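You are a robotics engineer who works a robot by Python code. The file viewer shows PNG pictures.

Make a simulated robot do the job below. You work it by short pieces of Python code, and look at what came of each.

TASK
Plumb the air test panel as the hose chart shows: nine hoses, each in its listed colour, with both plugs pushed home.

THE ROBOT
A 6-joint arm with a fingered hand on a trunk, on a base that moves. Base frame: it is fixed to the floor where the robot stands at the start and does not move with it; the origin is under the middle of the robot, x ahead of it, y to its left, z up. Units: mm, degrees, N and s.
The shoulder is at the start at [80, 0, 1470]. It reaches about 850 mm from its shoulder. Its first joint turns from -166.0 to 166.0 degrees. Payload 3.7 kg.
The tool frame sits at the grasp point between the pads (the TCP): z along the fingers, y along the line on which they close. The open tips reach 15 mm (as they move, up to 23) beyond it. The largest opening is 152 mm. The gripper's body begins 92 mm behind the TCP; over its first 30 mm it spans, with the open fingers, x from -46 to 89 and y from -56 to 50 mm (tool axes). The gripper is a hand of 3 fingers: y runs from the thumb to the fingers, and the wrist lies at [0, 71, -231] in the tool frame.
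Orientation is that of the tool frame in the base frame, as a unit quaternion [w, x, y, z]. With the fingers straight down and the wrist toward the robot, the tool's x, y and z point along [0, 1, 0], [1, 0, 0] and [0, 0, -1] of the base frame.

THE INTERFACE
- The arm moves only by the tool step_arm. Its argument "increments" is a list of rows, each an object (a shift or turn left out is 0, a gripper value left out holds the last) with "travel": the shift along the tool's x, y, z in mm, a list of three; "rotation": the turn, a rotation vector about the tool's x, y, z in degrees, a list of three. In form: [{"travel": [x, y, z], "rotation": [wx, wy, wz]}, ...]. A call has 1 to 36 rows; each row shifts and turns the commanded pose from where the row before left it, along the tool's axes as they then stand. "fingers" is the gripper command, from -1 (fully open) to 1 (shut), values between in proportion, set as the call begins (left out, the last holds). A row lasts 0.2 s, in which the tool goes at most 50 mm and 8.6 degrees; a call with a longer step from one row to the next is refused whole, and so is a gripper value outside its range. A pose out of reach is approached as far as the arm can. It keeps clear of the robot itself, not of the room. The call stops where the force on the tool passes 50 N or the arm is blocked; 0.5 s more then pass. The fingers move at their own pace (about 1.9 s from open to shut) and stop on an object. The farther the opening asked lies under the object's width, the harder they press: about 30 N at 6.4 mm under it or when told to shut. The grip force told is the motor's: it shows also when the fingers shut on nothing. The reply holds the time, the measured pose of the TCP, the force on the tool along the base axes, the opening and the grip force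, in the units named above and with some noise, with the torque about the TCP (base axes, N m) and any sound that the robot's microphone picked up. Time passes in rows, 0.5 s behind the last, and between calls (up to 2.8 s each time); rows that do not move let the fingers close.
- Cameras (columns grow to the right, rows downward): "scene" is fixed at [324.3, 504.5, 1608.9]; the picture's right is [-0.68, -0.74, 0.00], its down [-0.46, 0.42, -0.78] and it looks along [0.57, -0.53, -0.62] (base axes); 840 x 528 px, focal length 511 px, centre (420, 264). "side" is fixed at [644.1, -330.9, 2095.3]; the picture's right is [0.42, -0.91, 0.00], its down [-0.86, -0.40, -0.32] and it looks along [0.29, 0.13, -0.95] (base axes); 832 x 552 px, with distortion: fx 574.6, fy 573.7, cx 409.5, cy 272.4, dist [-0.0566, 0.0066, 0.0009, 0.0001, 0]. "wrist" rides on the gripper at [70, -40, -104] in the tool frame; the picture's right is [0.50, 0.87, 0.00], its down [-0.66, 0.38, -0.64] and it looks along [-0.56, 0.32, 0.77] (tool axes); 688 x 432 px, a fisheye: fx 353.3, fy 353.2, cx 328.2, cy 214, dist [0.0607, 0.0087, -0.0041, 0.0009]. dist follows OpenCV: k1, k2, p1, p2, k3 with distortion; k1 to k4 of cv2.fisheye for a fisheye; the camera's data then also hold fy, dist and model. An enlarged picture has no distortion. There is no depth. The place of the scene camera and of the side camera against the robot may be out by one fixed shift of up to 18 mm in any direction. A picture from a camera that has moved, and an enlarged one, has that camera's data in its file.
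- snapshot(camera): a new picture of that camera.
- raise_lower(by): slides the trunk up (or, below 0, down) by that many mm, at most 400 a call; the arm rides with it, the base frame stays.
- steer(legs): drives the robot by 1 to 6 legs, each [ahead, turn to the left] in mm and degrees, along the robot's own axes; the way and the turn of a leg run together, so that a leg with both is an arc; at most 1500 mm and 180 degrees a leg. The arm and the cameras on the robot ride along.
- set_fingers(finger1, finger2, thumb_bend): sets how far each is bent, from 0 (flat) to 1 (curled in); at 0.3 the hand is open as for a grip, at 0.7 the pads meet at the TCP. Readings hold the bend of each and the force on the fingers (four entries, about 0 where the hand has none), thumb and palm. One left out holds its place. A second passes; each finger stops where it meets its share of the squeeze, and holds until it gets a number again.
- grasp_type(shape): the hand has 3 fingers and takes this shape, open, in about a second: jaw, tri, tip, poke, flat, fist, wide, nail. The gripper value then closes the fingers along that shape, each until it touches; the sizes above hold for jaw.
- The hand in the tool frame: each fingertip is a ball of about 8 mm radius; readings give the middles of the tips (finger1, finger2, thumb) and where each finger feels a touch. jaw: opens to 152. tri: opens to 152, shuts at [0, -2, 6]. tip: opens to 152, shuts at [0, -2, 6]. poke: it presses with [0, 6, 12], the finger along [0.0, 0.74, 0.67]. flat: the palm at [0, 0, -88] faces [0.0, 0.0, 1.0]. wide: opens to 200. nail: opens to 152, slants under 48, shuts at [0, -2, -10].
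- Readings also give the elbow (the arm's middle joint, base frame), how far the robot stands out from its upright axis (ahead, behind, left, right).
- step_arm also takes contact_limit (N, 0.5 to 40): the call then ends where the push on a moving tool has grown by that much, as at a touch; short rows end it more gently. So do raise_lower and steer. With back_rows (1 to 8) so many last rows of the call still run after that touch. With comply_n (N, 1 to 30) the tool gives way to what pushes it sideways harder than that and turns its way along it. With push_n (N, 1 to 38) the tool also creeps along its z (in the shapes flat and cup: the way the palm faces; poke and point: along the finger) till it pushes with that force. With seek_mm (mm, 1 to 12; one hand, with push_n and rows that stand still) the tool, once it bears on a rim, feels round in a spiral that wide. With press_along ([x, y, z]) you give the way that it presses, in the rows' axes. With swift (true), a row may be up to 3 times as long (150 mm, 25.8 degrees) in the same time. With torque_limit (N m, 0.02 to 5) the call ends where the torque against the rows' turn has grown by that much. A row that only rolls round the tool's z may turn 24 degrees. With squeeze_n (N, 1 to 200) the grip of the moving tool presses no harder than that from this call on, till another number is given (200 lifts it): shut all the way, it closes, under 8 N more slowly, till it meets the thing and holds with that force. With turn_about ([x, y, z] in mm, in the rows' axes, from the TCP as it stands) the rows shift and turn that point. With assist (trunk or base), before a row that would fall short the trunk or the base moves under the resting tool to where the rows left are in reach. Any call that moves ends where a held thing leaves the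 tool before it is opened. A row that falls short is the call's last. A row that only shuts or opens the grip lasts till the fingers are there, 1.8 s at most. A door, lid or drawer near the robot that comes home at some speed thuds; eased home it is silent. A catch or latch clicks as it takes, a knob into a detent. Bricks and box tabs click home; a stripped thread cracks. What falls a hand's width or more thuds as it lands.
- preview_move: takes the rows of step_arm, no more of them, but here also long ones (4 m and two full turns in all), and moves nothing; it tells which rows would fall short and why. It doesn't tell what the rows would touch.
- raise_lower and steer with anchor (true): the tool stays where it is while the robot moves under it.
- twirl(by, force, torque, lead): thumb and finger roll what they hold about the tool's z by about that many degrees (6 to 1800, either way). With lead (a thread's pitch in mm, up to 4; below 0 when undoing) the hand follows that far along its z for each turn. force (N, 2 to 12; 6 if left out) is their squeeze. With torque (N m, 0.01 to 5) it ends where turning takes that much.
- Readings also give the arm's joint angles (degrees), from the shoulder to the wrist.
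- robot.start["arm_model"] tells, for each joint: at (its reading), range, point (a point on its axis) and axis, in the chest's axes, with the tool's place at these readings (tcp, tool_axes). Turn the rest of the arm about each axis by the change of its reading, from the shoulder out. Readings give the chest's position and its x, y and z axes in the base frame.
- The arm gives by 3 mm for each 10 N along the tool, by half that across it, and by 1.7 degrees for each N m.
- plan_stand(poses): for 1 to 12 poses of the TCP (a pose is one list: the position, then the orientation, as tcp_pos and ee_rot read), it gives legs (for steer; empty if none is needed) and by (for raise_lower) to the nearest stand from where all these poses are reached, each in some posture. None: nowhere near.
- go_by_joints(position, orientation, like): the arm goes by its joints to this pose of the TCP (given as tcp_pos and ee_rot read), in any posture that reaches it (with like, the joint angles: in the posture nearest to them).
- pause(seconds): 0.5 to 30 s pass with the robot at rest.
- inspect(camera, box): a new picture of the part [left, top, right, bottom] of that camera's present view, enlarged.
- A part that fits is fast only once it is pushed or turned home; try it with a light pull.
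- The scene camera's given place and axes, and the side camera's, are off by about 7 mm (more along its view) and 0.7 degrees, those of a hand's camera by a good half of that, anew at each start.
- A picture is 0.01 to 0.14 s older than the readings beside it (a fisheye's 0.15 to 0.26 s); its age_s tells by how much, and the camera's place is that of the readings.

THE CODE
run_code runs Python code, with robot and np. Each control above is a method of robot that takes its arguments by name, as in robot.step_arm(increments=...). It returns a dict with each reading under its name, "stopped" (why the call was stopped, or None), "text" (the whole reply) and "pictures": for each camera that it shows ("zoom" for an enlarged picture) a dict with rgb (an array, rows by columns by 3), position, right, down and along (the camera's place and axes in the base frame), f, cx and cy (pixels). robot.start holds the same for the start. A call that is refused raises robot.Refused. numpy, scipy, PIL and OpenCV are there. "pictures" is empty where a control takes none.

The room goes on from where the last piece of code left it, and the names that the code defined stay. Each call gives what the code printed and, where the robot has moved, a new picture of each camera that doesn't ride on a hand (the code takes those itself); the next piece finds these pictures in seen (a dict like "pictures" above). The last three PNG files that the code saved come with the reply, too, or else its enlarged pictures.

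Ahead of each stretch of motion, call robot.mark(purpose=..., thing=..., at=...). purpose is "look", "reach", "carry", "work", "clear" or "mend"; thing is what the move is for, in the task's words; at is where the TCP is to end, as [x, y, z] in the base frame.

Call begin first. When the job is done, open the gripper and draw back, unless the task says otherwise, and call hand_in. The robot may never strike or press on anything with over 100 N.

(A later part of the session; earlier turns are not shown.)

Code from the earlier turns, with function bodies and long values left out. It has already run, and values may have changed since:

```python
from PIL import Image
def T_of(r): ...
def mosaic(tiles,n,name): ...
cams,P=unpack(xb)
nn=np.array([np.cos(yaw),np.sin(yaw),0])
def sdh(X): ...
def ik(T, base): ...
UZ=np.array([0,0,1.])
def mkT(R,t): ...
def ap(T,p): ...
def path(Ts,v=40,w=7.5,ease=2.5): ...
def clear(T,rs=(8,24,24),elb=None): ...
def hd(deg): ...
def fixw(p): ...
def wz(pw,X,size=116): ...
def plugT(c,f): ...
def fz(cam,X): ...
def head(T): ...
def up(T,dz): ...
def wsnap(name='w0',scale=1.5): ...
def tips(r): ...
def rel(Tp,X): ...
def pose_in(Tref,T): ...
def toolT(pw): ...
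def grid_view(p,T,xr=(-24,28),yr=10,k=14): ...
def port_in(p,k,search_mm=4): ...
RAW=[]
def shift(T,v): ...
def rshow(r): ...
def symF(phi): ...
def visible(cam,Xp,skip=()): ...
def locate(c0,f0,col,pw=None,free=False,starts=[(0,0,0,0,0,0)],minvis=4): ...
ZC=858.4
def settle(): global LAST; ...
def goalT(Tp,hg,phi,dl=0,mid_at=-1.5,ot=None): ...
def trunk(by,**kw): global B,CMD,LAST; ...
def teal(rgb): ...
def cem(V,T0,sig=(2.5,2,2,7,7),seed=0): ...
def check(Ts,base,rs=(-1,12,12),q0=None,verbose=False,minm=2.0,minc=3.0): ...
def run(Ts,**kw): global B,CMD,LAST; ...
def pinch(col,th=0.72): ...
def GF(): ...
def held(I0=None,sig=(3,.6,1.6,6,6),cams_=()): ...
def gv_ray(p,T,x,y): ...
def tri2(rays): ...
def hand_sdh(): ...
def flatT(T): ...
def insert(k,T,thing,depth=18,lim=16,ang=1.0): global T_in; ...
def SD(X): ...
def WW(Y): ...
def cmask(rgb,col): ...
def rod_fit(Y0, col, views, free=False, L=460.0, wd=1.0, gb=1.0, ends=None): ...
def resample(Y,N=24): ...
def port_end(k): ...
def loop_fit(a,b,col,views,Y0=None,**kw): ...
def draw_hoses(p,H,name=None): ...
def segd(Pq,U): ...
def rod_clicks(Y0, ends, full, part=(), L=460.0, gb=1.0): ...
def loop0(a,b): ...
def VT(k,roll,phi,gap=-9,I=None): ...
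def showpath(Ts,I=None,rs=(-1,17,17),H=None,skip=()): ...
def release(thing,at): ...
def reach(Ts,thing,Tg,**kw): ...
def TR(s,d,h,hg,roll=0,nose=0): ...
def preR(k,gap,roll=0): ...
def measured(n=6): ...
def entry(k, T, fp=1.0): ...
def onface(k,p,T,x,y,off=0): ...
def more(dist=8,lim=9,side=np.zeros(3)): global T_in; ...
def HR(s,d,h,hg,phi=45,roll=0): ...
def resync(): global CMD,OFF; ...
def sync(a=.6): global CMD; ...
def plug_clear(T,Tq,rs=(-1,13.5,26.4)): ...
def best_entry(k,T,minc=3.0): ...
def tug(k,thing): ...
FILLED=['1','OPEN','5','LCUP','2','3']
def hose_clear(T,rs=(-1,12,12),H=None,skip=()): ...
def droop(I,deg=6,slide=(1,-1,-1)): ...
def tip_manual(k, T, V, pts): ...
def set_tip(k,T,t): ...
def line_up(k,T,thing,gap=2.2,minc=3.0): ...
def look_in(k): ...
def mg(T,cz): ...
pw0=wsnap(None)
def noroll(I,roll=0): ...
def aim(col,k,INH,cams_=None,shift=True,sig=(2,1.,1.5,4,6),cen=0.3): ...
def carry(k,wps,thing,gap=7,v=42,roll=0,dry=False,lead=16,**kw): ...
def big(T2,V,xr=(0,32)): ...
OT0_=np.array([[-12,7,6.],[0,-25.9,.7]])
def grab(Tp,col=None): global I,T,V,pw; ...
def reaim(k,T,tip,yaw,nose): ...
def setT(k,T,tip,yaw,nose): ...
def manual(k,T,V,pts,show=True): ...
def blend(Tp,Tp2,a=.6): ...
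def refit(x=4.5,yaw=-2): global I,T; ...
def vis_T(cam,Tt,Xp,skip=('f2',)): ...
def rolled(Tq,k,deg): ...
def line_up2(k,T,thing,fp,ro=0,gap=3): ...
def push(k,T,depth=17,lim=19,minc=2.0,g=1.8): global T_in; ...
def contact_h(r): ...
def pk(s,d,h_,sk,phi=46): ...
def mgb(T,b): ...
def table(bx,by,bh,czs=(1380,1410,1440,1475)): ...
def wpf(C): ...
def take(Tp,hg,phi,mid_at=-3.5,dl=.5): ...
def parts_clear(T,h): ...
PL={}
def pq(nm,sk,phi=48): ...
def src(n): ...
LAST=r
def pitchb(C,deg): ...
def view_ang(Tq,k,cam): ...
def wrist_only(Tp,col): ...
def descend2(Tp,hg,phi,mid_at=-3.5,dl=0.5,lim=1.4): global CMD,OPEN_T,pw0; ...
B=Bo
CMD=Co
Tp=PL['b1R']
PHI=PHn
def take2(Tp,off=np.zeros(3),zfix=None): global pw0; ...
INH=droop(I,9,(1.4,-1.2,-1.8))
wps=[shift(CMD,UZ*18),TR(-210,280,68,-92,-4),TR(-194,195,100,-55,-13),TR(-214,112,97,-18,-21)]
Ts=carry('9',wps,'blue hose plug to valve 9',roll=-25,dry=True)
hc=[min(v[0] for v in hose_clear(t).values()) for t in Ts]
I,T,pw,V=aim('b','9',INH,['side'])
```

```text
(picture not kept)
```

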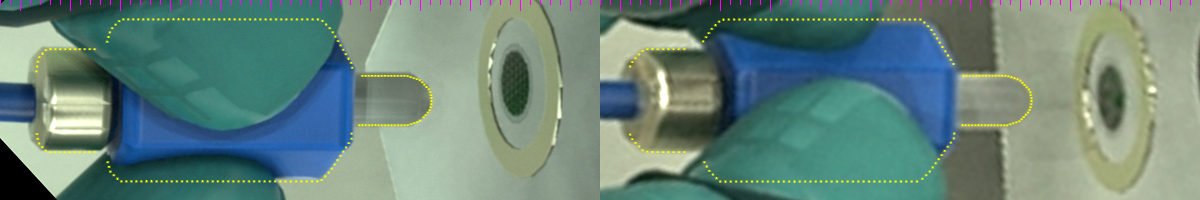

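```python
INH=I; line_up('9',T,'the blue plug',gap=3); I,T,pw,V=aim('b','9',INH,['side'])
```

```text
pitch err -0.7 yaw err 2.4 side shift 0.0
fp 1 ((5.4, 'f2'), 'manif') margin 41.4 {'8': (-2, 'th', 20), 'P8': (5, 'th')}
stop:  | F(n,l,z) [-0.42 -0.14  0.5 ] | grip 20.5 19.6 | tips [[-10.8, 5.8, 4.6], [0.5, -12.2, 5.2]] | ['touch: [-, [-8.8, 1.4, 9.6], [-4.5, -10.2, 11.0]]']
 port off [ 0.71 -0.64]; port off [0.13 0.18];['side']
   [19.1, 17.0] to port: pos [-24.75  -1.59  -0.31] yaw -0.5 pitch(nose down) -0.3 r TIP [-3.75 -1.76 -0.21]
   [19.2, 16.9] to port: pos [-24.75  -1.57  -0.32] yaw -0.4 pitch(nose down) -0.3 r TIP [-3.75 -1.72 -0.2 ]
 in pinch pos [ 3.37  0.33 -7.71] yaw 3.7 pitch(nose down) -6.6
at 341 s; pictures: scene, side, m1.png
```

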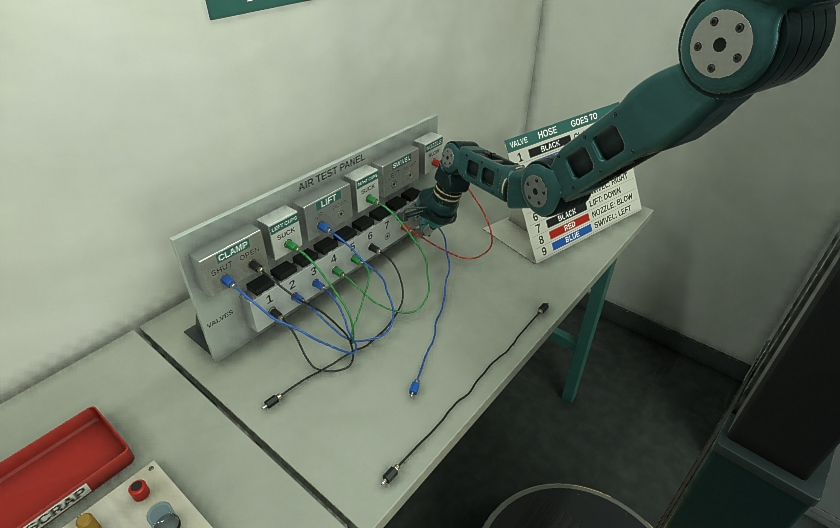

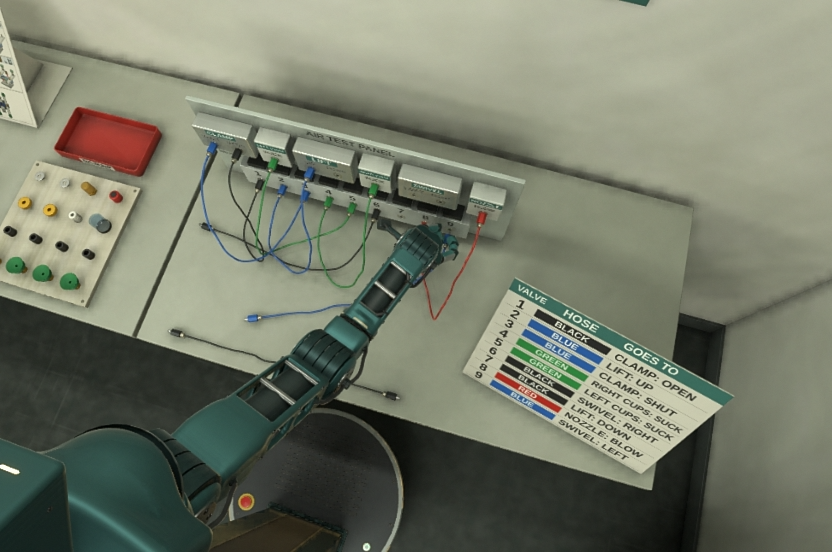

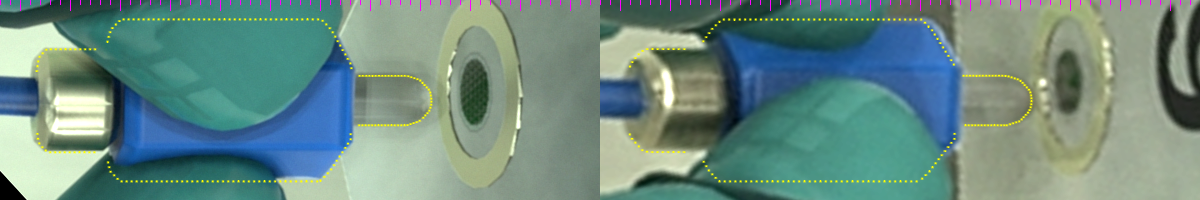

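```python
ok=push('9',T,depth=17,lim=19,minc=3.0); print(ok); look_in('9')
```

```text
pitch err 0.1 yaw err 0.5 side shift 0.0
fp 1 ((6.0, 'f2'), 'manif') margin 41.2 {'8': (-3, 'th', 20), 'P8': (6, 'th')}
stop:  | F(n,l,z) [-10.92  -0.78   1.3 ] | grip 21.3 18.6 | tips [[-10.8, 5.8, 4.6], [-0.7, -11.1, 5.2]] | ['touch: [-, [-10.1, 1.6, 9.2], [-4.0, -9.7, 11.0]]', 'heard: snap']
f1 force 0.1 tip depth by TCP 11.6
True
at 344 s; pictures: scene, side, m1.png
```

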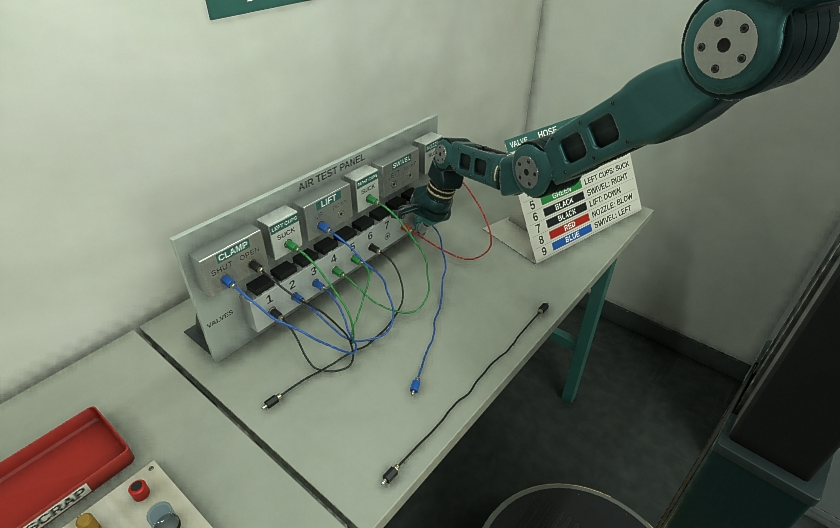

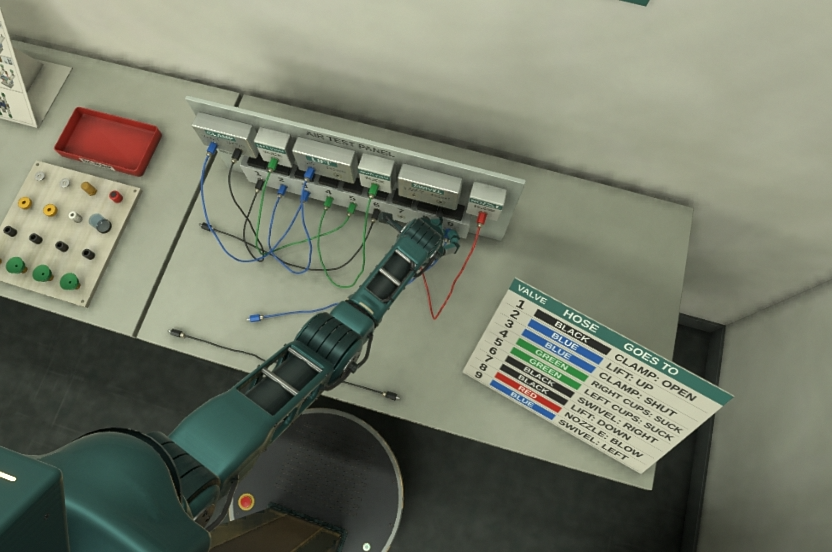

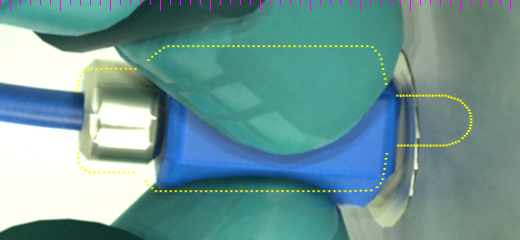

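```python
ok=tug('9','the blue plug'); rshow(LAST); FILLED.append('9')
Tk_,ov2=locate(PL['k1R'][:3,3],PL['k1R'][:3,0],'k'); PL['k1R']=flatT(Tk_); mosaic(ov2,2,'m1')
Bo=B; INH9=INH.copy(); PH9=PHI
PHI=48; INH=droop(symF(48)@mkT(np.eye(3),[3.5,0,-2.2]),8,(1.5,-.9,-2))
for cz in(1390,1410,1430):
  B=(Bo[0],Bo[1],Bo[2],cz)
  print(cz,'k1R',[(sk,mg(goalT(PL['k1R'],head(PL['k1R'])+sk,48,mid_at=-3.5,ot=OT0_),cz)) for sk in(-10,-15,-20,-25)])
  for ro in(-10,0,10,15,20,25,30,35,42):
    Tq=preR('7',-9,ro); T3=preR('7',3,ro)
    if not ik(Tq,B): continue
    c=clear(Tq,(-1,12,12),ik(Tq,B)[0][2])
    print('  ',ro,mg(Tq,cz),mg(preR('7',25,ro),cz),min((v,n) for n,v in c.items()),{n:v for n,v in hose_clear(Tq).items() if v[0]<12},'side',vis_T('side',T3,P['7']-3*nn),view_ang(T3,'7','side'),'scene',vis_T('scene',T3,P['7']-3*nn),view_ang(T3,'7','scene'))
B=Bo; INH=INH9; PHI=PH9
```

```text
pull 2.6 N, moved -2.2 []
holds False
stop:  | F(n,l,z) [ 3.05  0.17 -1.9 ] | grip 19.9 20.8 | tips [[-10.8, 5.8, 4.6], [-0.7, -11.1, 5.2]] | ['mean force: [2.55, 0.69, -2.36]', 'touch: [-, [-11.0, 0.8, 9.4], [-3.9, -9.5, 11.2]]']
plug at [-196.22  372.81    6.59] heading -90.8 roll,pitch [8.42 0.26] ['side', 'scene'] [113, 79] [0.1, 0.13]
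1390 k1R [(-10, 0), (-15, 2), (-20, 5), (-25, 7)]
   -10 21 17 ((6.9, 'f2'), 'manif') {'4': (-10, 'palm', 393), 'P6': (9, 'th')} side (0.4, 'wrist') 49 scene (8.1, 'th') 5
   0 20 16 ((6.9, 'f2'), 'manif') {'4': (-9, 'cam', 426), 'PRCUP': (7, 'cam'), 'P6': (11, 'th')} side (-1.3, 'f1') 39 scene (8.6, 'th') 15
   10 20 15 ((6.9, 'f2'), 'manif') {'4': (-7, 'cam', 440), 'PRCUP': (4, 'cam')} side (-9.1, 'f1') 29 scene (9.2, 'th') 25
   15 19 15 ((6.9, 'f2'), 'manif') {'4': (2, 'cam', 440), 'PRCUP': (9, 'cam'), 'P8': (10, 'f2')} side (-3.7, 'f1') 24 scene (9.2, 'th') 30
   20 19 14 ((6.9, 'f2'), 'manif') {'8': (9, 'f2', 13), 'P8': (9, 'f2')} side (1.7, 'f1') 19 scene (9.2, 'th') 35
   25 19 14 ((6.9, 'f2'), 'manif') {'8': (6, 'f2', 13), 'P8': (9, 'f2')} side (5.4, 'cam') 14 scene (8.9, 'th') 40
   30 16 14 ((6.9, 'f2'), 'manif') {'8': (4, 'f2', 20), 'P8': (9, 'f2')} side (-3.5, 'cam') 9 scene (9.2, 'th') 45
1410 k1R [(-10, 0), (-15, 2), (-20, 5), (-25, 7)]
   -10 25 20 ((6.9, 'f2'), 'manif') {'4': (-10, 'palm', 393), 'P6': (9, 'th')} side (0.4, 'wrist') 49 scene (8.1, 'th') 5
   0 23 19 ((6.9, 'f2'), 'manif') {'4': (-9, 'cam', 426), 'PRCUP': (7, 'cam'), 'P6': (11, 'th')} side (-1.3, 'f1') 39 scene (8.6, 'th') 15
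   10 23 18 ((6.9, 'f2'), 'manif') {'4': (-7, 'cam', 440), 'PRCUP': (4, 'cam')} side (-9.1, 'f1') 29 scene (9.2, 'th') 25
   15 23 17 ((6.9, 'f2'), 'manif') {'4': (2, 'cam', 440), 'PRCUP': (9, 'cam'), 'P8': (10, 'f2')} side (-3.7, 'f1') 24 scene (9.2, 'th') 30
   20 23 17 ((6.9, 'f2'), 'manif') {'8': (9, 'f2', 13), 'P8': (9, 'f2')} side (1.7, 'f1') 19 scene (9.2, 'th') 35
   25 19 17 ((6.9, 'f2'), 'manif') {'8': (6, 'f2', 13), 'P8': (9, 'f2')} side (5.4, 'cam') 14 scene (8.9, 'th') 40
1430 k1R [(-10, 1), (-15, 3), (-20, 5), (-25, 4)]
   -10 28 24 ((6.9, 'f2'), 'manif') {'4': (-10, 'palm', 393), 'P6': (9, 'th')} side (0.4, 'wrist') 49 scene (8.1, 'th') 5
   0 27 22 ((6.9, 'f2'), 'manif') {'4': (-9, 'cam', 426), 'PRCUP': (7, 'cam'), 'P6': (11, 'th')} side (-1.3, 'f1') 39 scene (8.6, 'th') 15
   10 26 21 ((6.9, 'f2'), 'manif') {'4': (-7, 'cam', 440), 'PRCUP': (4, 'cam')} side (-9.1, 'f1') 29 scene (9.2, 'th') 25
   15 26 20 ((6.9, 'f2'), 'manif') {'4': (2, 'cam', 440), 'PRCUP': (9, 'cam'), 'P8': (10, 'f2')} side (-3.7, 'f1') 24 scene (9.2, 'th') 30
   20 20 20 ((6.9, 'f2'), 'manif') {'8': (9, 'f2', 13), 'P8': (9, 'f2')} side (1.7, 'f1') 19 scene (9.2, 'th') 35
at 345 s; pictures: scene, side, m1.png
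```

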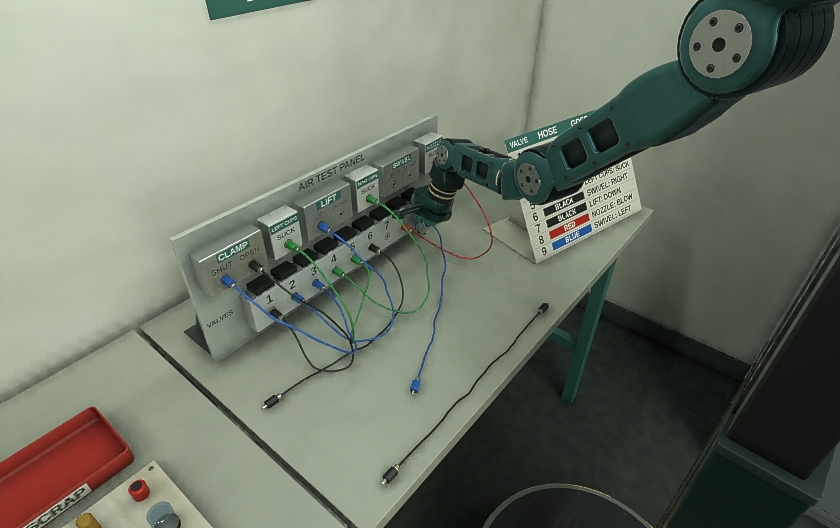

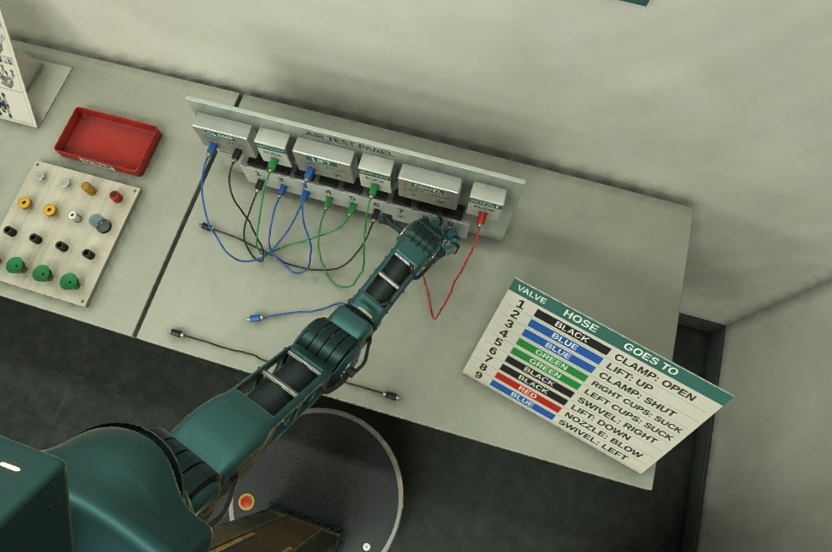

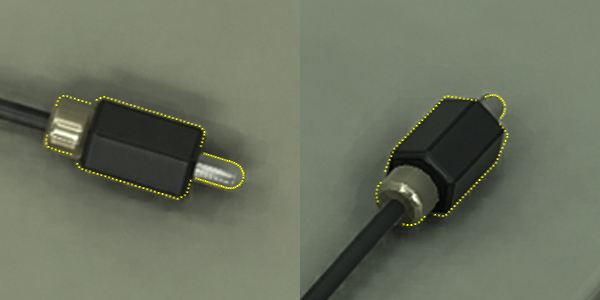

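```python
look_in('9'); a=np.array(Image.open('m1.png')); p=fz('side',P['9']); b=grid_view(p,plugT(P['9']-12*nn,nn),xr=(-26,26),yr=12,k=10); Image.fromarray(np.hstack([a,b])).save('m1.png')
```

```text
at 345 s; pictures: m1.png
```

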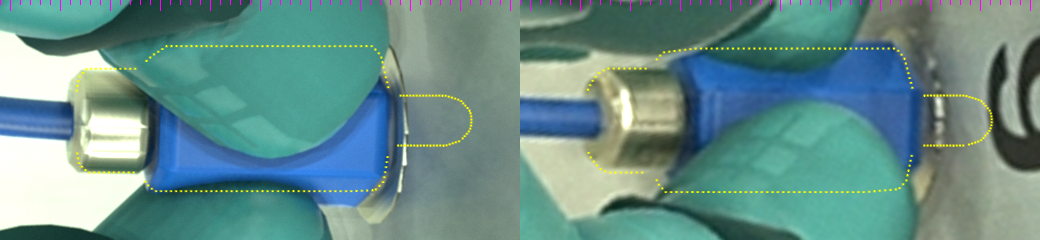

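```python
C0=T_of(LAST); Tq=C0@symF(PHI); u=Tq[:3,2]; print(sdh(Tq[:3,3]),head(Tq))
Tp=PL['k1R']; hg=head(Tp)-21; PHn=47
Tg=goalT(Tp,hg,PHn,dl=1.0,mid_at=-3.5,ot=OT0_)
wp=[C0,shift(C0,UZ*13-nn*9),HR(-212,110,112,-18,46,-21),HR(-192,195,112,-56,46,-13),HR(-190,290,98,-95,47,-4),up(Tg,74)]
Ts=path(wp); showpath(Ts); check(Ts,B,(-1,17,17))
```

```text
[-217.23   15.89   81.3 ] -3.875004819669583
[-217.   20.   88.] -4 m 40 ((10.6, 'f1'), 'solen') {'8': (3, 'th', 13), 'P8': (7, 'th'), 'P9': (5, 'f2')}
[-217.   38.  100.] -5 m 34 ((30.7, 'f2'), 'manif') {}
[-216.   74.  109.] -10 m 31 ((63.3, 'f1'), 'upper') {}
[-213.  105.  112.] -17 m 32 ((92.5, 'f1'), 'upper') {}
[-209.  127.  112.] -24 m 30 ((94.6, 'th'), 'table') {}
[-205.  143.  112.] -31 m 27 ((95.4, 'th'), 'table') {}
[-201.  157.  112.] -38 m 26 ((96.3, 'th'), 'table') {}
[-197.  171.  112.] -45 m 24 ((97.2, 'th'), 'table') {}
[-194.  185.  112.] -52 m 23 ((98.1, 'th'), 'table') {}
[-191.  201.  112.] -59 m 21 ((98.9, 'th'), 'table') {}
[-190.  217.  111.] -66 m 20 ((98.4, 'th'), 'table') {}
[-189.  232.  108.] -73 m 19 ((97.1, 'th'), 'table') {}
[-189.  248.  106.] -80 m 18 ((95.2, 'th'), 'table') {}
[-189.  265.  102.] -87 m 17 ((92.9, 'th'), 'table') {}
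[-190.  285.   99.] -94 m 15 ((90.2, 'th'), 'table') {}
[-190.  314.   95.] -101 m 12 ((85.7, 'f2'), 'table') {}
[-192.  348.   90.] -108 m 9 ((80.3, 'f2'), 'table') {}
[-193.  370.   86.] -111 m 6 ((76.9, 'f2'), 'table') {}
[-193.  378.   85.] -112 m 5 ((75.7, 'f2'), 'table') {}
OK rows 19 margin (5.5, 18, [-0.0, -15.0, 111.0, -33.0, -71.0, 159.0]) jump 15.3 {'manif': (11.9, 'f2', 0), 'solen': (10.6, 'f1', 0)}
at 345 s; pictures: none, as the robot has not moved
```

```python
release('the blue plug in valve 9',wp[2]); sync(); print(LAST['bend'])
wp[0]=CMD; wp[1]=shift(CMD,UZ*13-nn*9); Ts=path(wp); PHI=PHn
reach(Ts,'black hose, right plug',Tg); r=trunk(-60); rshow(r); print(B,LAST['bend']); resync()
def hover_check(Tp,col):
    Tw,ov,Tt=wrist_only(Tp,col); Image.fromarray(ov).save('m1.png')
    tp=np.array(LAST['fingertips'][1:]); o=[rel(Tp,ap(T_of(LAST),tp)),rel(Tw,ap(Tt,tp)),rel(Tp,ap(CMD,tp))]
    for nm_,x in zip(('read/fixed','cam/wrist','cmd/fixed'),o): print(nm_,x.round(1).tolist(),'mid',x.mean(0).round(1))
    return Tw,o
Tw,o=hover_check(Tp,'k')
```

```text
stop:  | F(n,l,z) [-0.93 -0.17  0.7 ] | grip 0.7 0.0 | tips [[-13.4, 7.1, 7.7], [0.9, -26.7, 1.1]] | ['mean force: [0.56, -0.18, -0.07]', 'touch: [-, [-10.1, 0.6, 9.1], -]']
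sync [ 1.5 -1.3  1.5] [ 0.1  0.3 -0.2] F [-0.9 -0.3  0.7]
[1.0, 0.66, 0.58]
OK rows 19 margin (5.5, 18, [-0.0, -15.0, 111.0, -33.0, -71.0, 159.0]) jump 15.0 {'manif': (12.6, 'f2', 0), 'solen': (11.6, 'f1', 0)}
stop:  | F(n,l,z) [-0.28  0.85 -0.8 ] | grip 0.0 0.0 | tips [[-12.2, 7.3, 6.2], [0.9, -26.7, 1.1]] | []
stop:  | F(n,l,z) [ 0.24  0.27 -0.2 ] | grip 0.0 0.1 | tips [[-12.2, 7.3, 6.2], [0.9, -26.7, 1.1]] | []
(415.5, -120.8, np.float64(5.675816252942677), 1411.6) [1.0, 0.68, 0.58]
offset [-1.7  0.   1.4] [-0.1  0.1  0.4]
wrist only [-197.36  374.46    7.  ] -90.0 tool(cam)-tool(read) [1.9 0.8 0.7] tool(cam)-CMD [1.9 2.5 2. ]
read/fixed [[-5.9, -19.0, 19.5], [-0.3, 17.4, 18.8]] mid [-3.1 -0.8 19.2]
cam/wrist [[-9.1, -18.1, 19.8], [-3.1, 18.2, 19.1]] mid [-6.1  0.1 19.4]
cmd/fixed [[-5.9, -17.2, 18.2], [-0.1, 19.1, 17.5]] mid [-3.   0.9 17.8]
at 352 s; pictures: scene, side, m1.png
```

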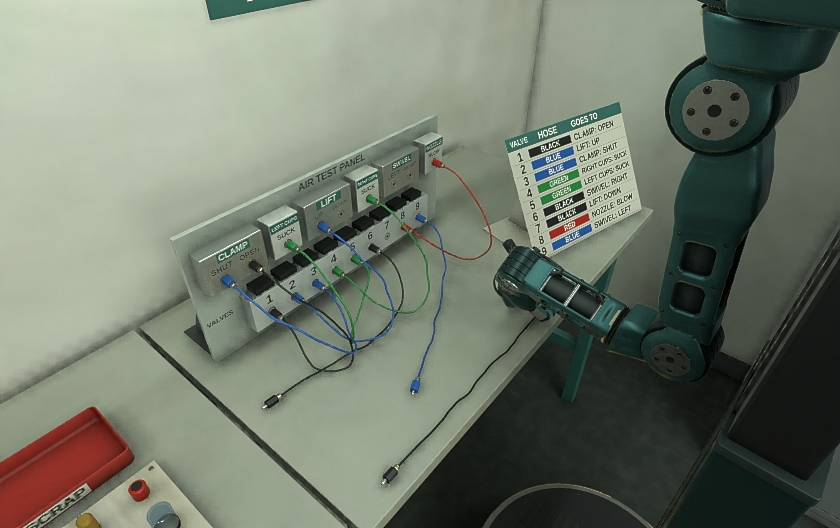

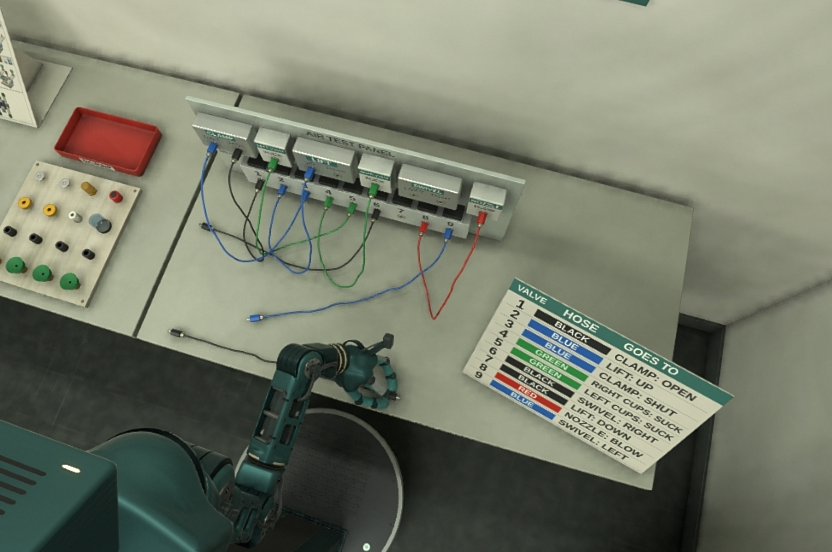

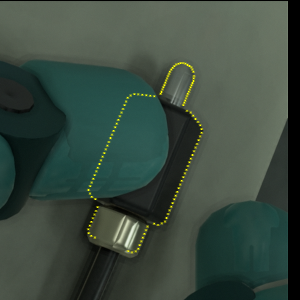

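```python
f_=hd(head(Tp)); take2(Tp,np.cross(UZ,f_)*0.8-f_*0.3)
```

```text
OK rows 7 margin (5.9, 0, [-1.0, -15.0, 110.0, -33.0, -71.0, 160.0]) jump 0.9 {'table': (1.4, 'th', 6)}
STOPPED stopped in row 7: the force on the tool changed by as much as was asked; the commanded pose now lies on the row's line, as far along as the tool got
stop: stopped in row 7: the force on the tool changed by as much a | F(n,l,z) [ 0.5  -0.78 -0.4 ] | grip 0.0 0.0 | tips [[-12.2, 7.3, 6.2], [-0.6, -24.5, -0.7]] | []
tips at plug [[-6.4, -17.9, 5.0], [-3.1, 16.5, 5.4]] [1.0, 0.68, 0.57] below goal -1.5
stop:  | F(n,l,z) [ 0.3  -0.75  5.1 ] | grip 25.4 23.9 | tips [[-10.5, 6.0, 5.1], [0.2, -12.4, 4.6]] | ['mean force: [0.46, 0.1, 2.65]', 'touch: [-, [-10.0, 0.8, 8.2], [-4.4, -10.6, 9.7]]']
[1.0, 0.69, 0.68] [[ -6.2 -14.3   7.7]
 [  1.    5.7   8.1]]
held [17.8] pos [ 4.46  1.23 -7.64] yaw 7.8 pitch(nose down) -3.8 roll -1.6 | tips [[-5.5, -11.4, 7.7], [-2.6, 9.7, 8.1]] | at [-196.69  379.17    7.68] -102.8
at 355 s; pictures: scene, side, m1.png
```

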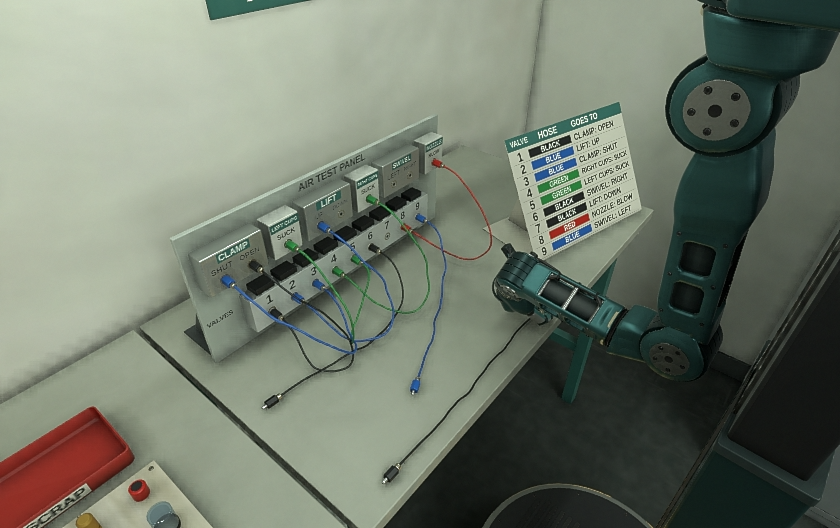

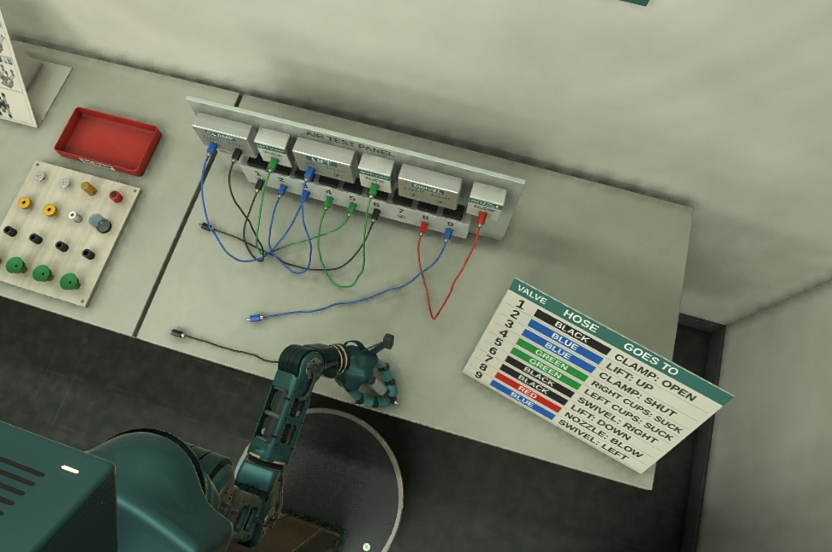

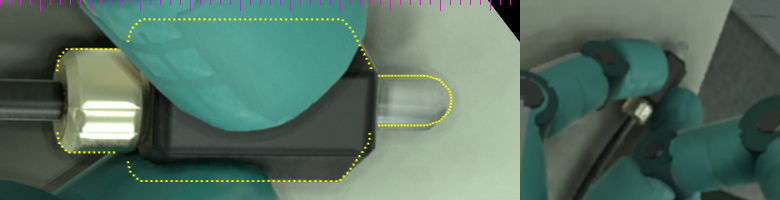

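```python
refit(4,4); INH=droop(I,7,(1.0,-1.0,-1.3))
wps=[shift(CMD,UZ*18),TR(-180,305,70,-100,2),TR(-172,215,105,-66,10),TR(-148,130,105,-25,20),TR(-122,80,88,-6,23)]
Ts=carry('7',wps,'black hose plug to valve 7',roll=22,dry=True)
```

```text
held [18.0] pos [ 4.29  1.64 -7.01] yaw 6.3 pitch(nose down) -1.8 roll -1.1 | at [-196.67  378.74    8.32] -104.2
OK rows 20 margin (5.6, 0, [-1.0, -15.0, 110.0, -33.0, -70.0, 160.0]) jump 15.2 {'manif': (23.8, 'f1', 19), 'solen': (23.8, 'f1', 19), 'table': (12.5, 'f2', 0)}
[-200.  380.   14.] -104 m 5 ((12.5, 'f2'), 'table') {}
[-198.  374.   36.] -104 m 6 ((35.1, 'f2'), 'table') {}
[-188.  340.   56.] -102 m 10 ((54.8, 'f2'), 'table') {}
[-180.  303.   71.] -100 m 14 ((70.5, 'f2'), 'table') {}
[-177.  277.   84.] -93 m 16 ((83.4, 'f2'), 'table') {}
[-176.  260.   93.] -86 m 16 ((91.4, 'f2'), 'table') {}
[-175.  244.   99.] -79 m 15 ((97.3, 'f2'), 'table') {}
[-174.  229.  103.] -72 m 15 ((101.4, 'f2'), 'table') {}
[-172.  212.  105.] -65 m 16 ((102.7, 'f2'), 'table') {}
[-168.  196.  105.] -58 m 17 ((102.1, 'f2'), 'table') {}
[-165.  182.  105.] -51 m 18 ((101.3, 'f2'), 'table') {}
[-161.  169.  105.] -44 m 20 ((100.5, 'f2'), 'table') {}
[-157.  155.  105.] -37 m 23 ((99.6, 'f2'), 'table') {}
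[-152.  141.  105.] -30 m 26 ((98.7, 'f2'), 'table') {}
[-146.  125.  105.] -23 m 23 ((97.6, 'f2'), 'table') {}
[-137.  108.  100.] -16 m 20 ((92.3, 'f2'), 'table') {'4': (13, 'th', 340)}
[-126.   89.   92.] -9 m 17 ((83.5, 'f2'), 'table') {'4': (0, 'th', 340)}
[-114.   59.   79.] -1 m 18 ((54.8, 'f1'), 'manif') {'4': (0, 'th', 353)}
[-110.   36.   75.] 0 m 20 ((31.1, 'f1'), 'manif') {'4': (11, 'th', 366)}
[-110.   28.   75.] 0 m 22 ((23.8, 'f1'), 'manif') {}
[-110.   12.   75.] 0 m 24 ((7.8, 'f1'), 'solen') {'8': (13, 'f2', 6), 'P8': (12, 'f2')}
at 355 s; pictures: m1.png, none.png
```

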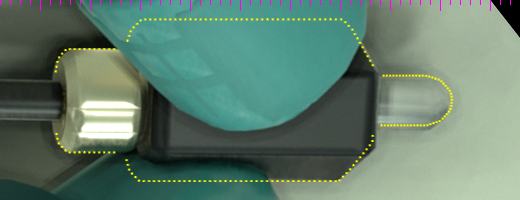

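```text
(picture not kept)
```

```python
wps=[shift(CMD,UZ*18),TR(-180,305,70,-100,2),TR(-174,215,105,-66,10),TR(-157,130,106,-25,20),TR(-134,74,90,-6,23)]
import io,contextlib
with contextlib.redirect_stdout(io.StringIO()): Ts=carry('7',wps,'black hose plug to valve 7',roll=22,dry=True,lead=8)
hc=[min(v[0] for v in hose_clear(t).values()) for t in Ts]; print(hc); assert min(hc)>2
carry('7',wps,'black hose plug to valve 7',roll=22,lead=8)
I,T,pw,V=aim('k','7',INH,['side','scene'])
```

```text
[110, 116, 108, 98, 84, 74, 67, 61, 54, 48, 44, 41, 38, 35, 30, 21, 10, 6, 11, 16]
OK rows 20 margin (5.6, 0, [-1.0, -15.0, 110.0, -33.0, -70.0, 160.0]) jump 14.1 {'manif': (23.8, 'f1', 19), 'solen': (23.8, 'f1', 19), 'table': (12.5, 'f2', 0)}
stop:  | F(n,l,z) [-0.2   0.03  0.8 ] | grip 21.5 20.6 | tips [[-10.5, 6.0, 5.1], [-0.5, -11.8, 4.9]] | ['touch: [-, [-10.1, 1.5, 8.3], [-5.0, -10.2, 10.9]]']
 port off [ 0.92 -3.65]; port off [0.03 0.09]; port off [-0.07 -0.04];['side', 'scene']
   [17.4, 13.2, 12.8] to port: pos [-27.85  -2.08   0.49] yaw -6.7 pitch(nose down) 3.2  TIP [-7.03 -4.52 -0.67]
   [17.2, 13.3, 12.9] to port: pos [-27.86  -2.09   0.5 ] yaw -6.6 pitch(nose down) 3.2  TIP [-7.03 -4.51 -0.68]
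 in pinch pos [ 5.98 -0.42 -8.79] yaw -1.3 pitch(nose down) -8.2
at 359 s; pictures: scene, side, none.png, m1.png
```

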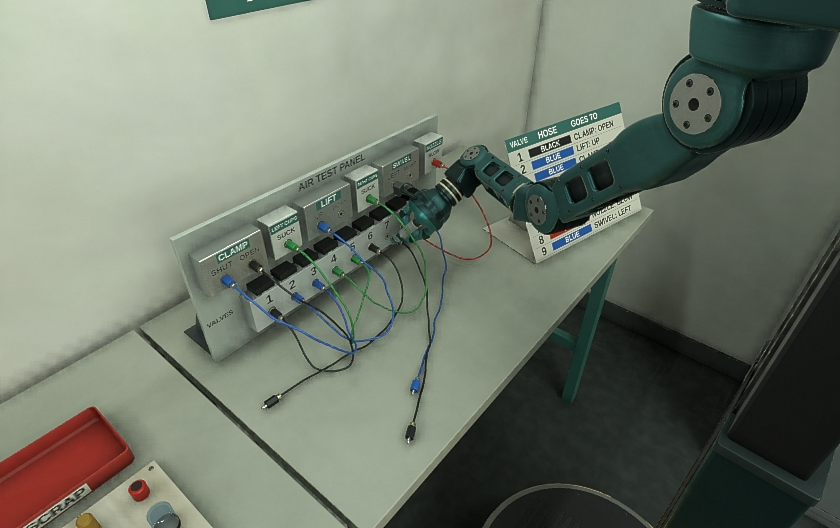

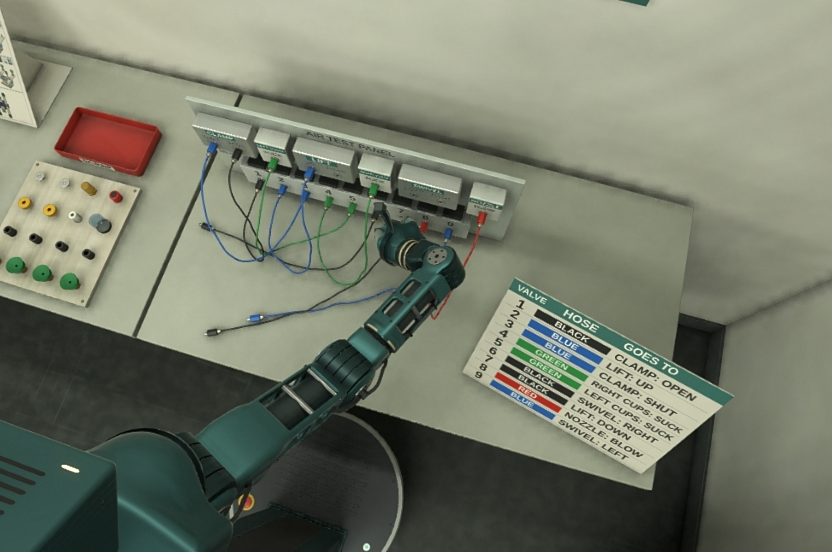

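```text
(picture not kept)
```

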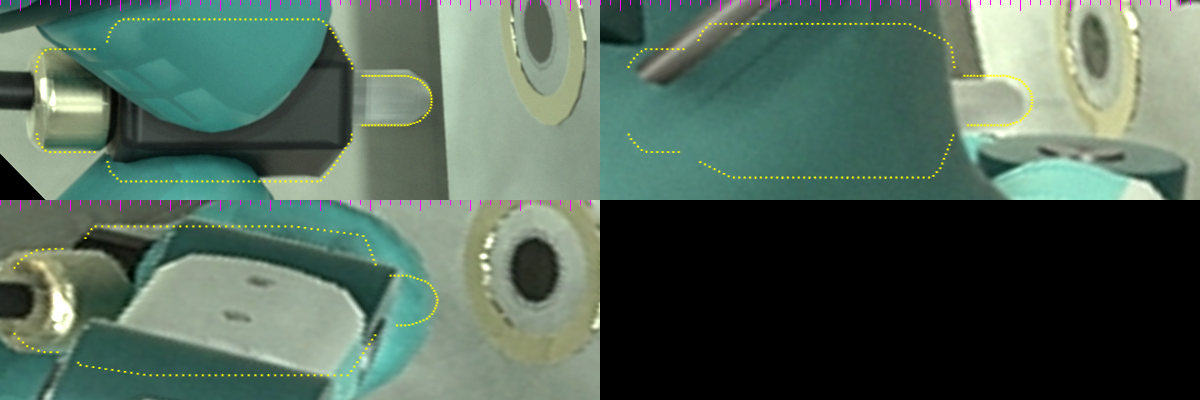

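```python
def aim(col,k,INH,cams_=None,shift=True,sig=(2,1.,1.5,4,6),cen=0.3,mx=2.2,srch=2.5):
    pw=wsnap(None); Tt=toolT(pw); I0=noroll(INH); G_=GF(); I0[:3,3]-=G_[:3,1]*((I0[:3,3]-G_[:3,3])@G_[:3,1])*cen; T0=Tt@I0; mid=(T0[:3,3]+P[k])/2
    if cams_ is None: cams_=[c for c in('side','scene') if visible(c,ap(T0,[19,0,0]),skip=('f2',))>-4]
    raw=wz(pw,mid,150); V=[fixw(raw)]+[fz(c,mid) for c in cams_]; RAW[:]=[raw]
    for i,p in enumerate(V):
        try:
            c,c0,sc=port_in(p,k,srch if i==0 else 2.5); e=(c-c0)/sc; print(' port off',e,end=';')
            if shift and np.linalg.norm(e)<(mx if i==0 else 1.0): p['cx']+=c[0]-c0[0]; p['cy']+=c[1]-c0[1]
        except Exception as ex: print(' port not found',end=';')
    Tk=plugT(P[k],nn); print(cams_); R_=[]
    for seed in(0,1):
        T,sc=cem(V,T0,sig,seed); R_.append((sum(sc),T)); print('  ',sc,'to port:',pose_in(Tk,T)[:-9],'TIP',rel(Tk,ap(T,[21,0,0])))
    T=max(R_,key=lambda a:a[0])[1]; I=np.linalg.inv(Tt)@T; print(' in pinch',pose_in(G_,I)[:-9])
    mosaic([grid_view(p,T,xr=(-22,38),yr=10,k=10) for p in V],2,'m1')
    return I,T,pw,V
I,T,pw,V=aim('k','7',I,['side','scene'],mx=5,srch=5,sig=(2.5,2,2,4,6))
```

```text
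port off [ 0.91 -3.65]; port off [0.03 0.09]; port off [-0.08 -0.04];['side', 'scene']
   [13.3, 15.4, 14.7] to port: pos [-29.8   -2.74   1.32] yaw -6.7 pitch(nose down) -2.0  TIP [-8.95 -5.19  2.05]
   [12.0, 16.2, 15.5] to port: pos [-29.85  -2.41   1.69] yaw -7.7 pitch(nose down) -1.6  TIP [-9.04 -5.22  2.27]
 in pinch pos [ 3.82 -0.48 -7.87] yaw -0.5 pitch(nose down) -13.0
at 359 s; pictures: m1.png
```

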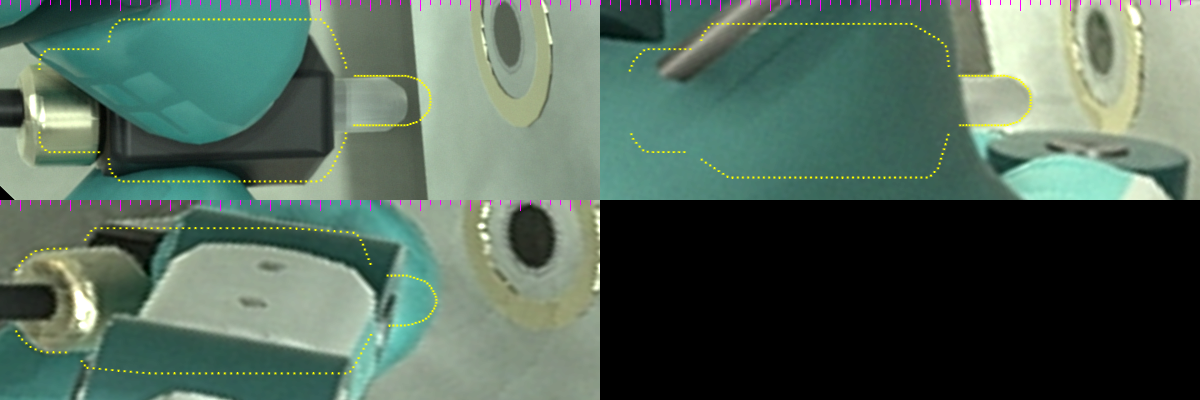

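```python
settle(); resync()
I,T,pw,V=aim('k','7',I,['side','scene'],mx=5,srch=5,sig=(2.5,2,2,4,6))
```

```text
offset [ 0.7 -1.6 -0.2] [ 0.3 -0.1 -0.3]
 port off [-0.35 -0.95]; port off [0.11 0.02]; port off [-0.08 -0.04];['side', 'scene']
   [17.6, 15.3, 14.8] to port: pos [-29.28  -2.92   1.05] yaw -6.1 pitch(nose down) -2.5  TIP [-8.42 -5.16  1.96]
   [17.6, 15.4, 14.8] to port: pos [-29.3   -2.92   1.05] yaw -6.1 pitch(nose down) -2.5  TIP [-8.44 -5.16  1.98]
 in pinch pos [ 4.35 -0.9  -8.19] yaw 1.4 pitch(nose down) -13.3
at 360 s; pictures: scene, side, m1.png
```

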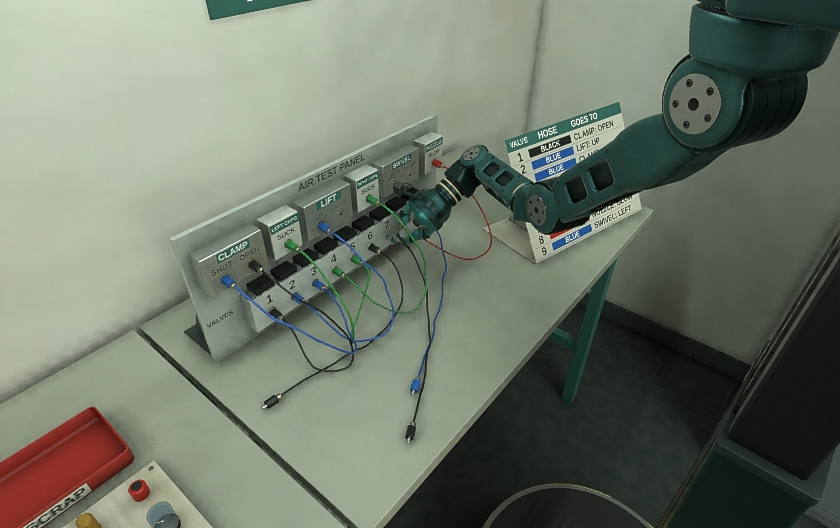

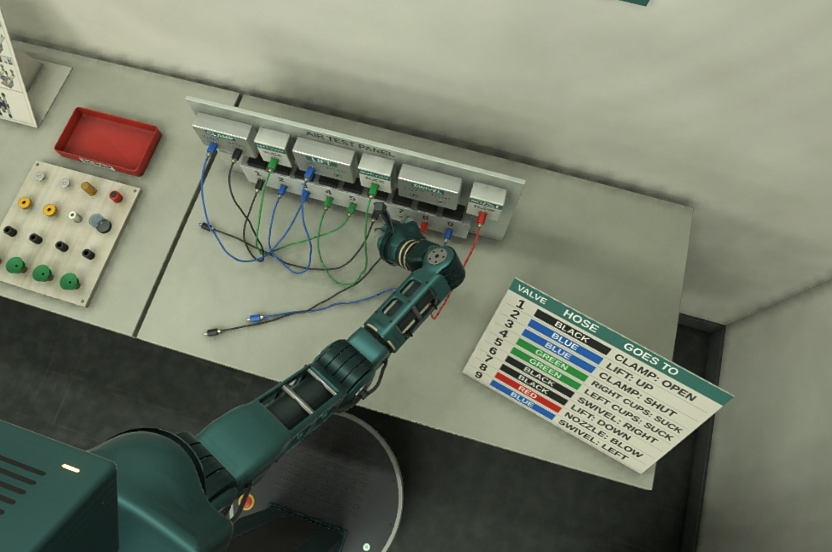

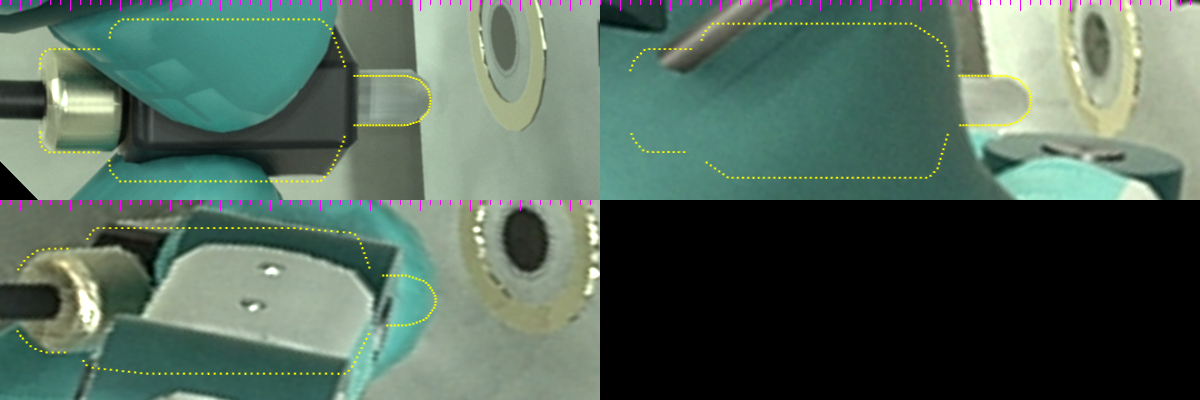

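```python
T=setT('7',T,[-8.3,-5.1,1.5],-5.8,1.5); INH=np.linalg.inv(toolT(pw))@T
line_up('7',T,'the black plug',gap=3.5); settle(); I,T,pw,V=aim('k','7',INH,['side','scene'],mx=3,srch=3)
```

```text
pitch err 3.6 yaw err 4.8 side shift 0.6
fp 0.6 ((3.2, 'f1'), 'solen') margin 21.2 {'P8': (8, 'f2')}
stop:  | F(n,l,z) [ 0.18 -0.13 -1.3 ] | grip 21.6 20.4 | tips [[-10.5, 6.0, 5.1], [-0.5, -11.8, 4.9]] | ['touch: [-, [-9.4, 1.8, 8.7], [-5.1, -10.3, 10.7]]']
 port off [-0.03  0.39]; port off [0.19 0.09]; port off [-0.08 -0.05];['side', 'scene']
   [15.3, 12.9, 16.4] to port: pos [-24.54  -0.65  -1.55] yaw -0.8 pitch(nose down) 1.8  TIP [-3.55 -0.95 -2.21]
   [15.2, 13.0, 16.3] to port: pos [-24.53  -0.64  -1.56] yaw -0.8 pitch(nose down) 1.8  TIP [-3.54 -0.93 -2.22]
 in pinch pos [ 5.54  0.64 -8.27] yaw 0.2 pitch(nose down) -9.5
at 361 s; pictures: scene, side, m1.png
```

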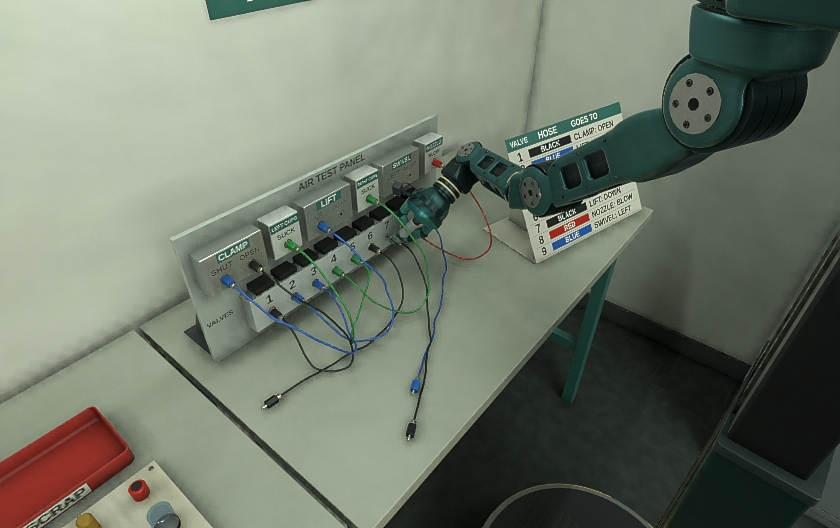

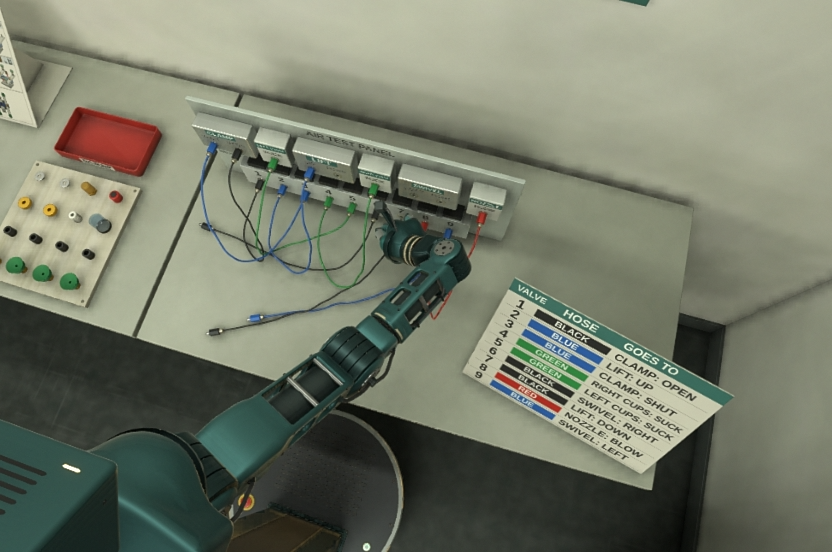

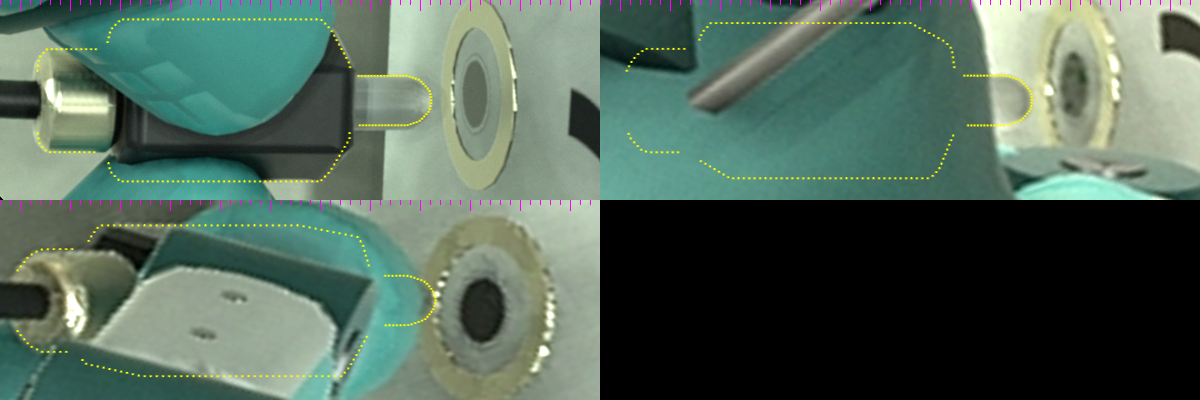

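```python
Image.fromarray(np.hstack([grid_view(p,T,xr=(12,32),yr=9,k=24) for p in V])).save('m1.png')
```

```text
at 361 s; pictures: m1.png
```

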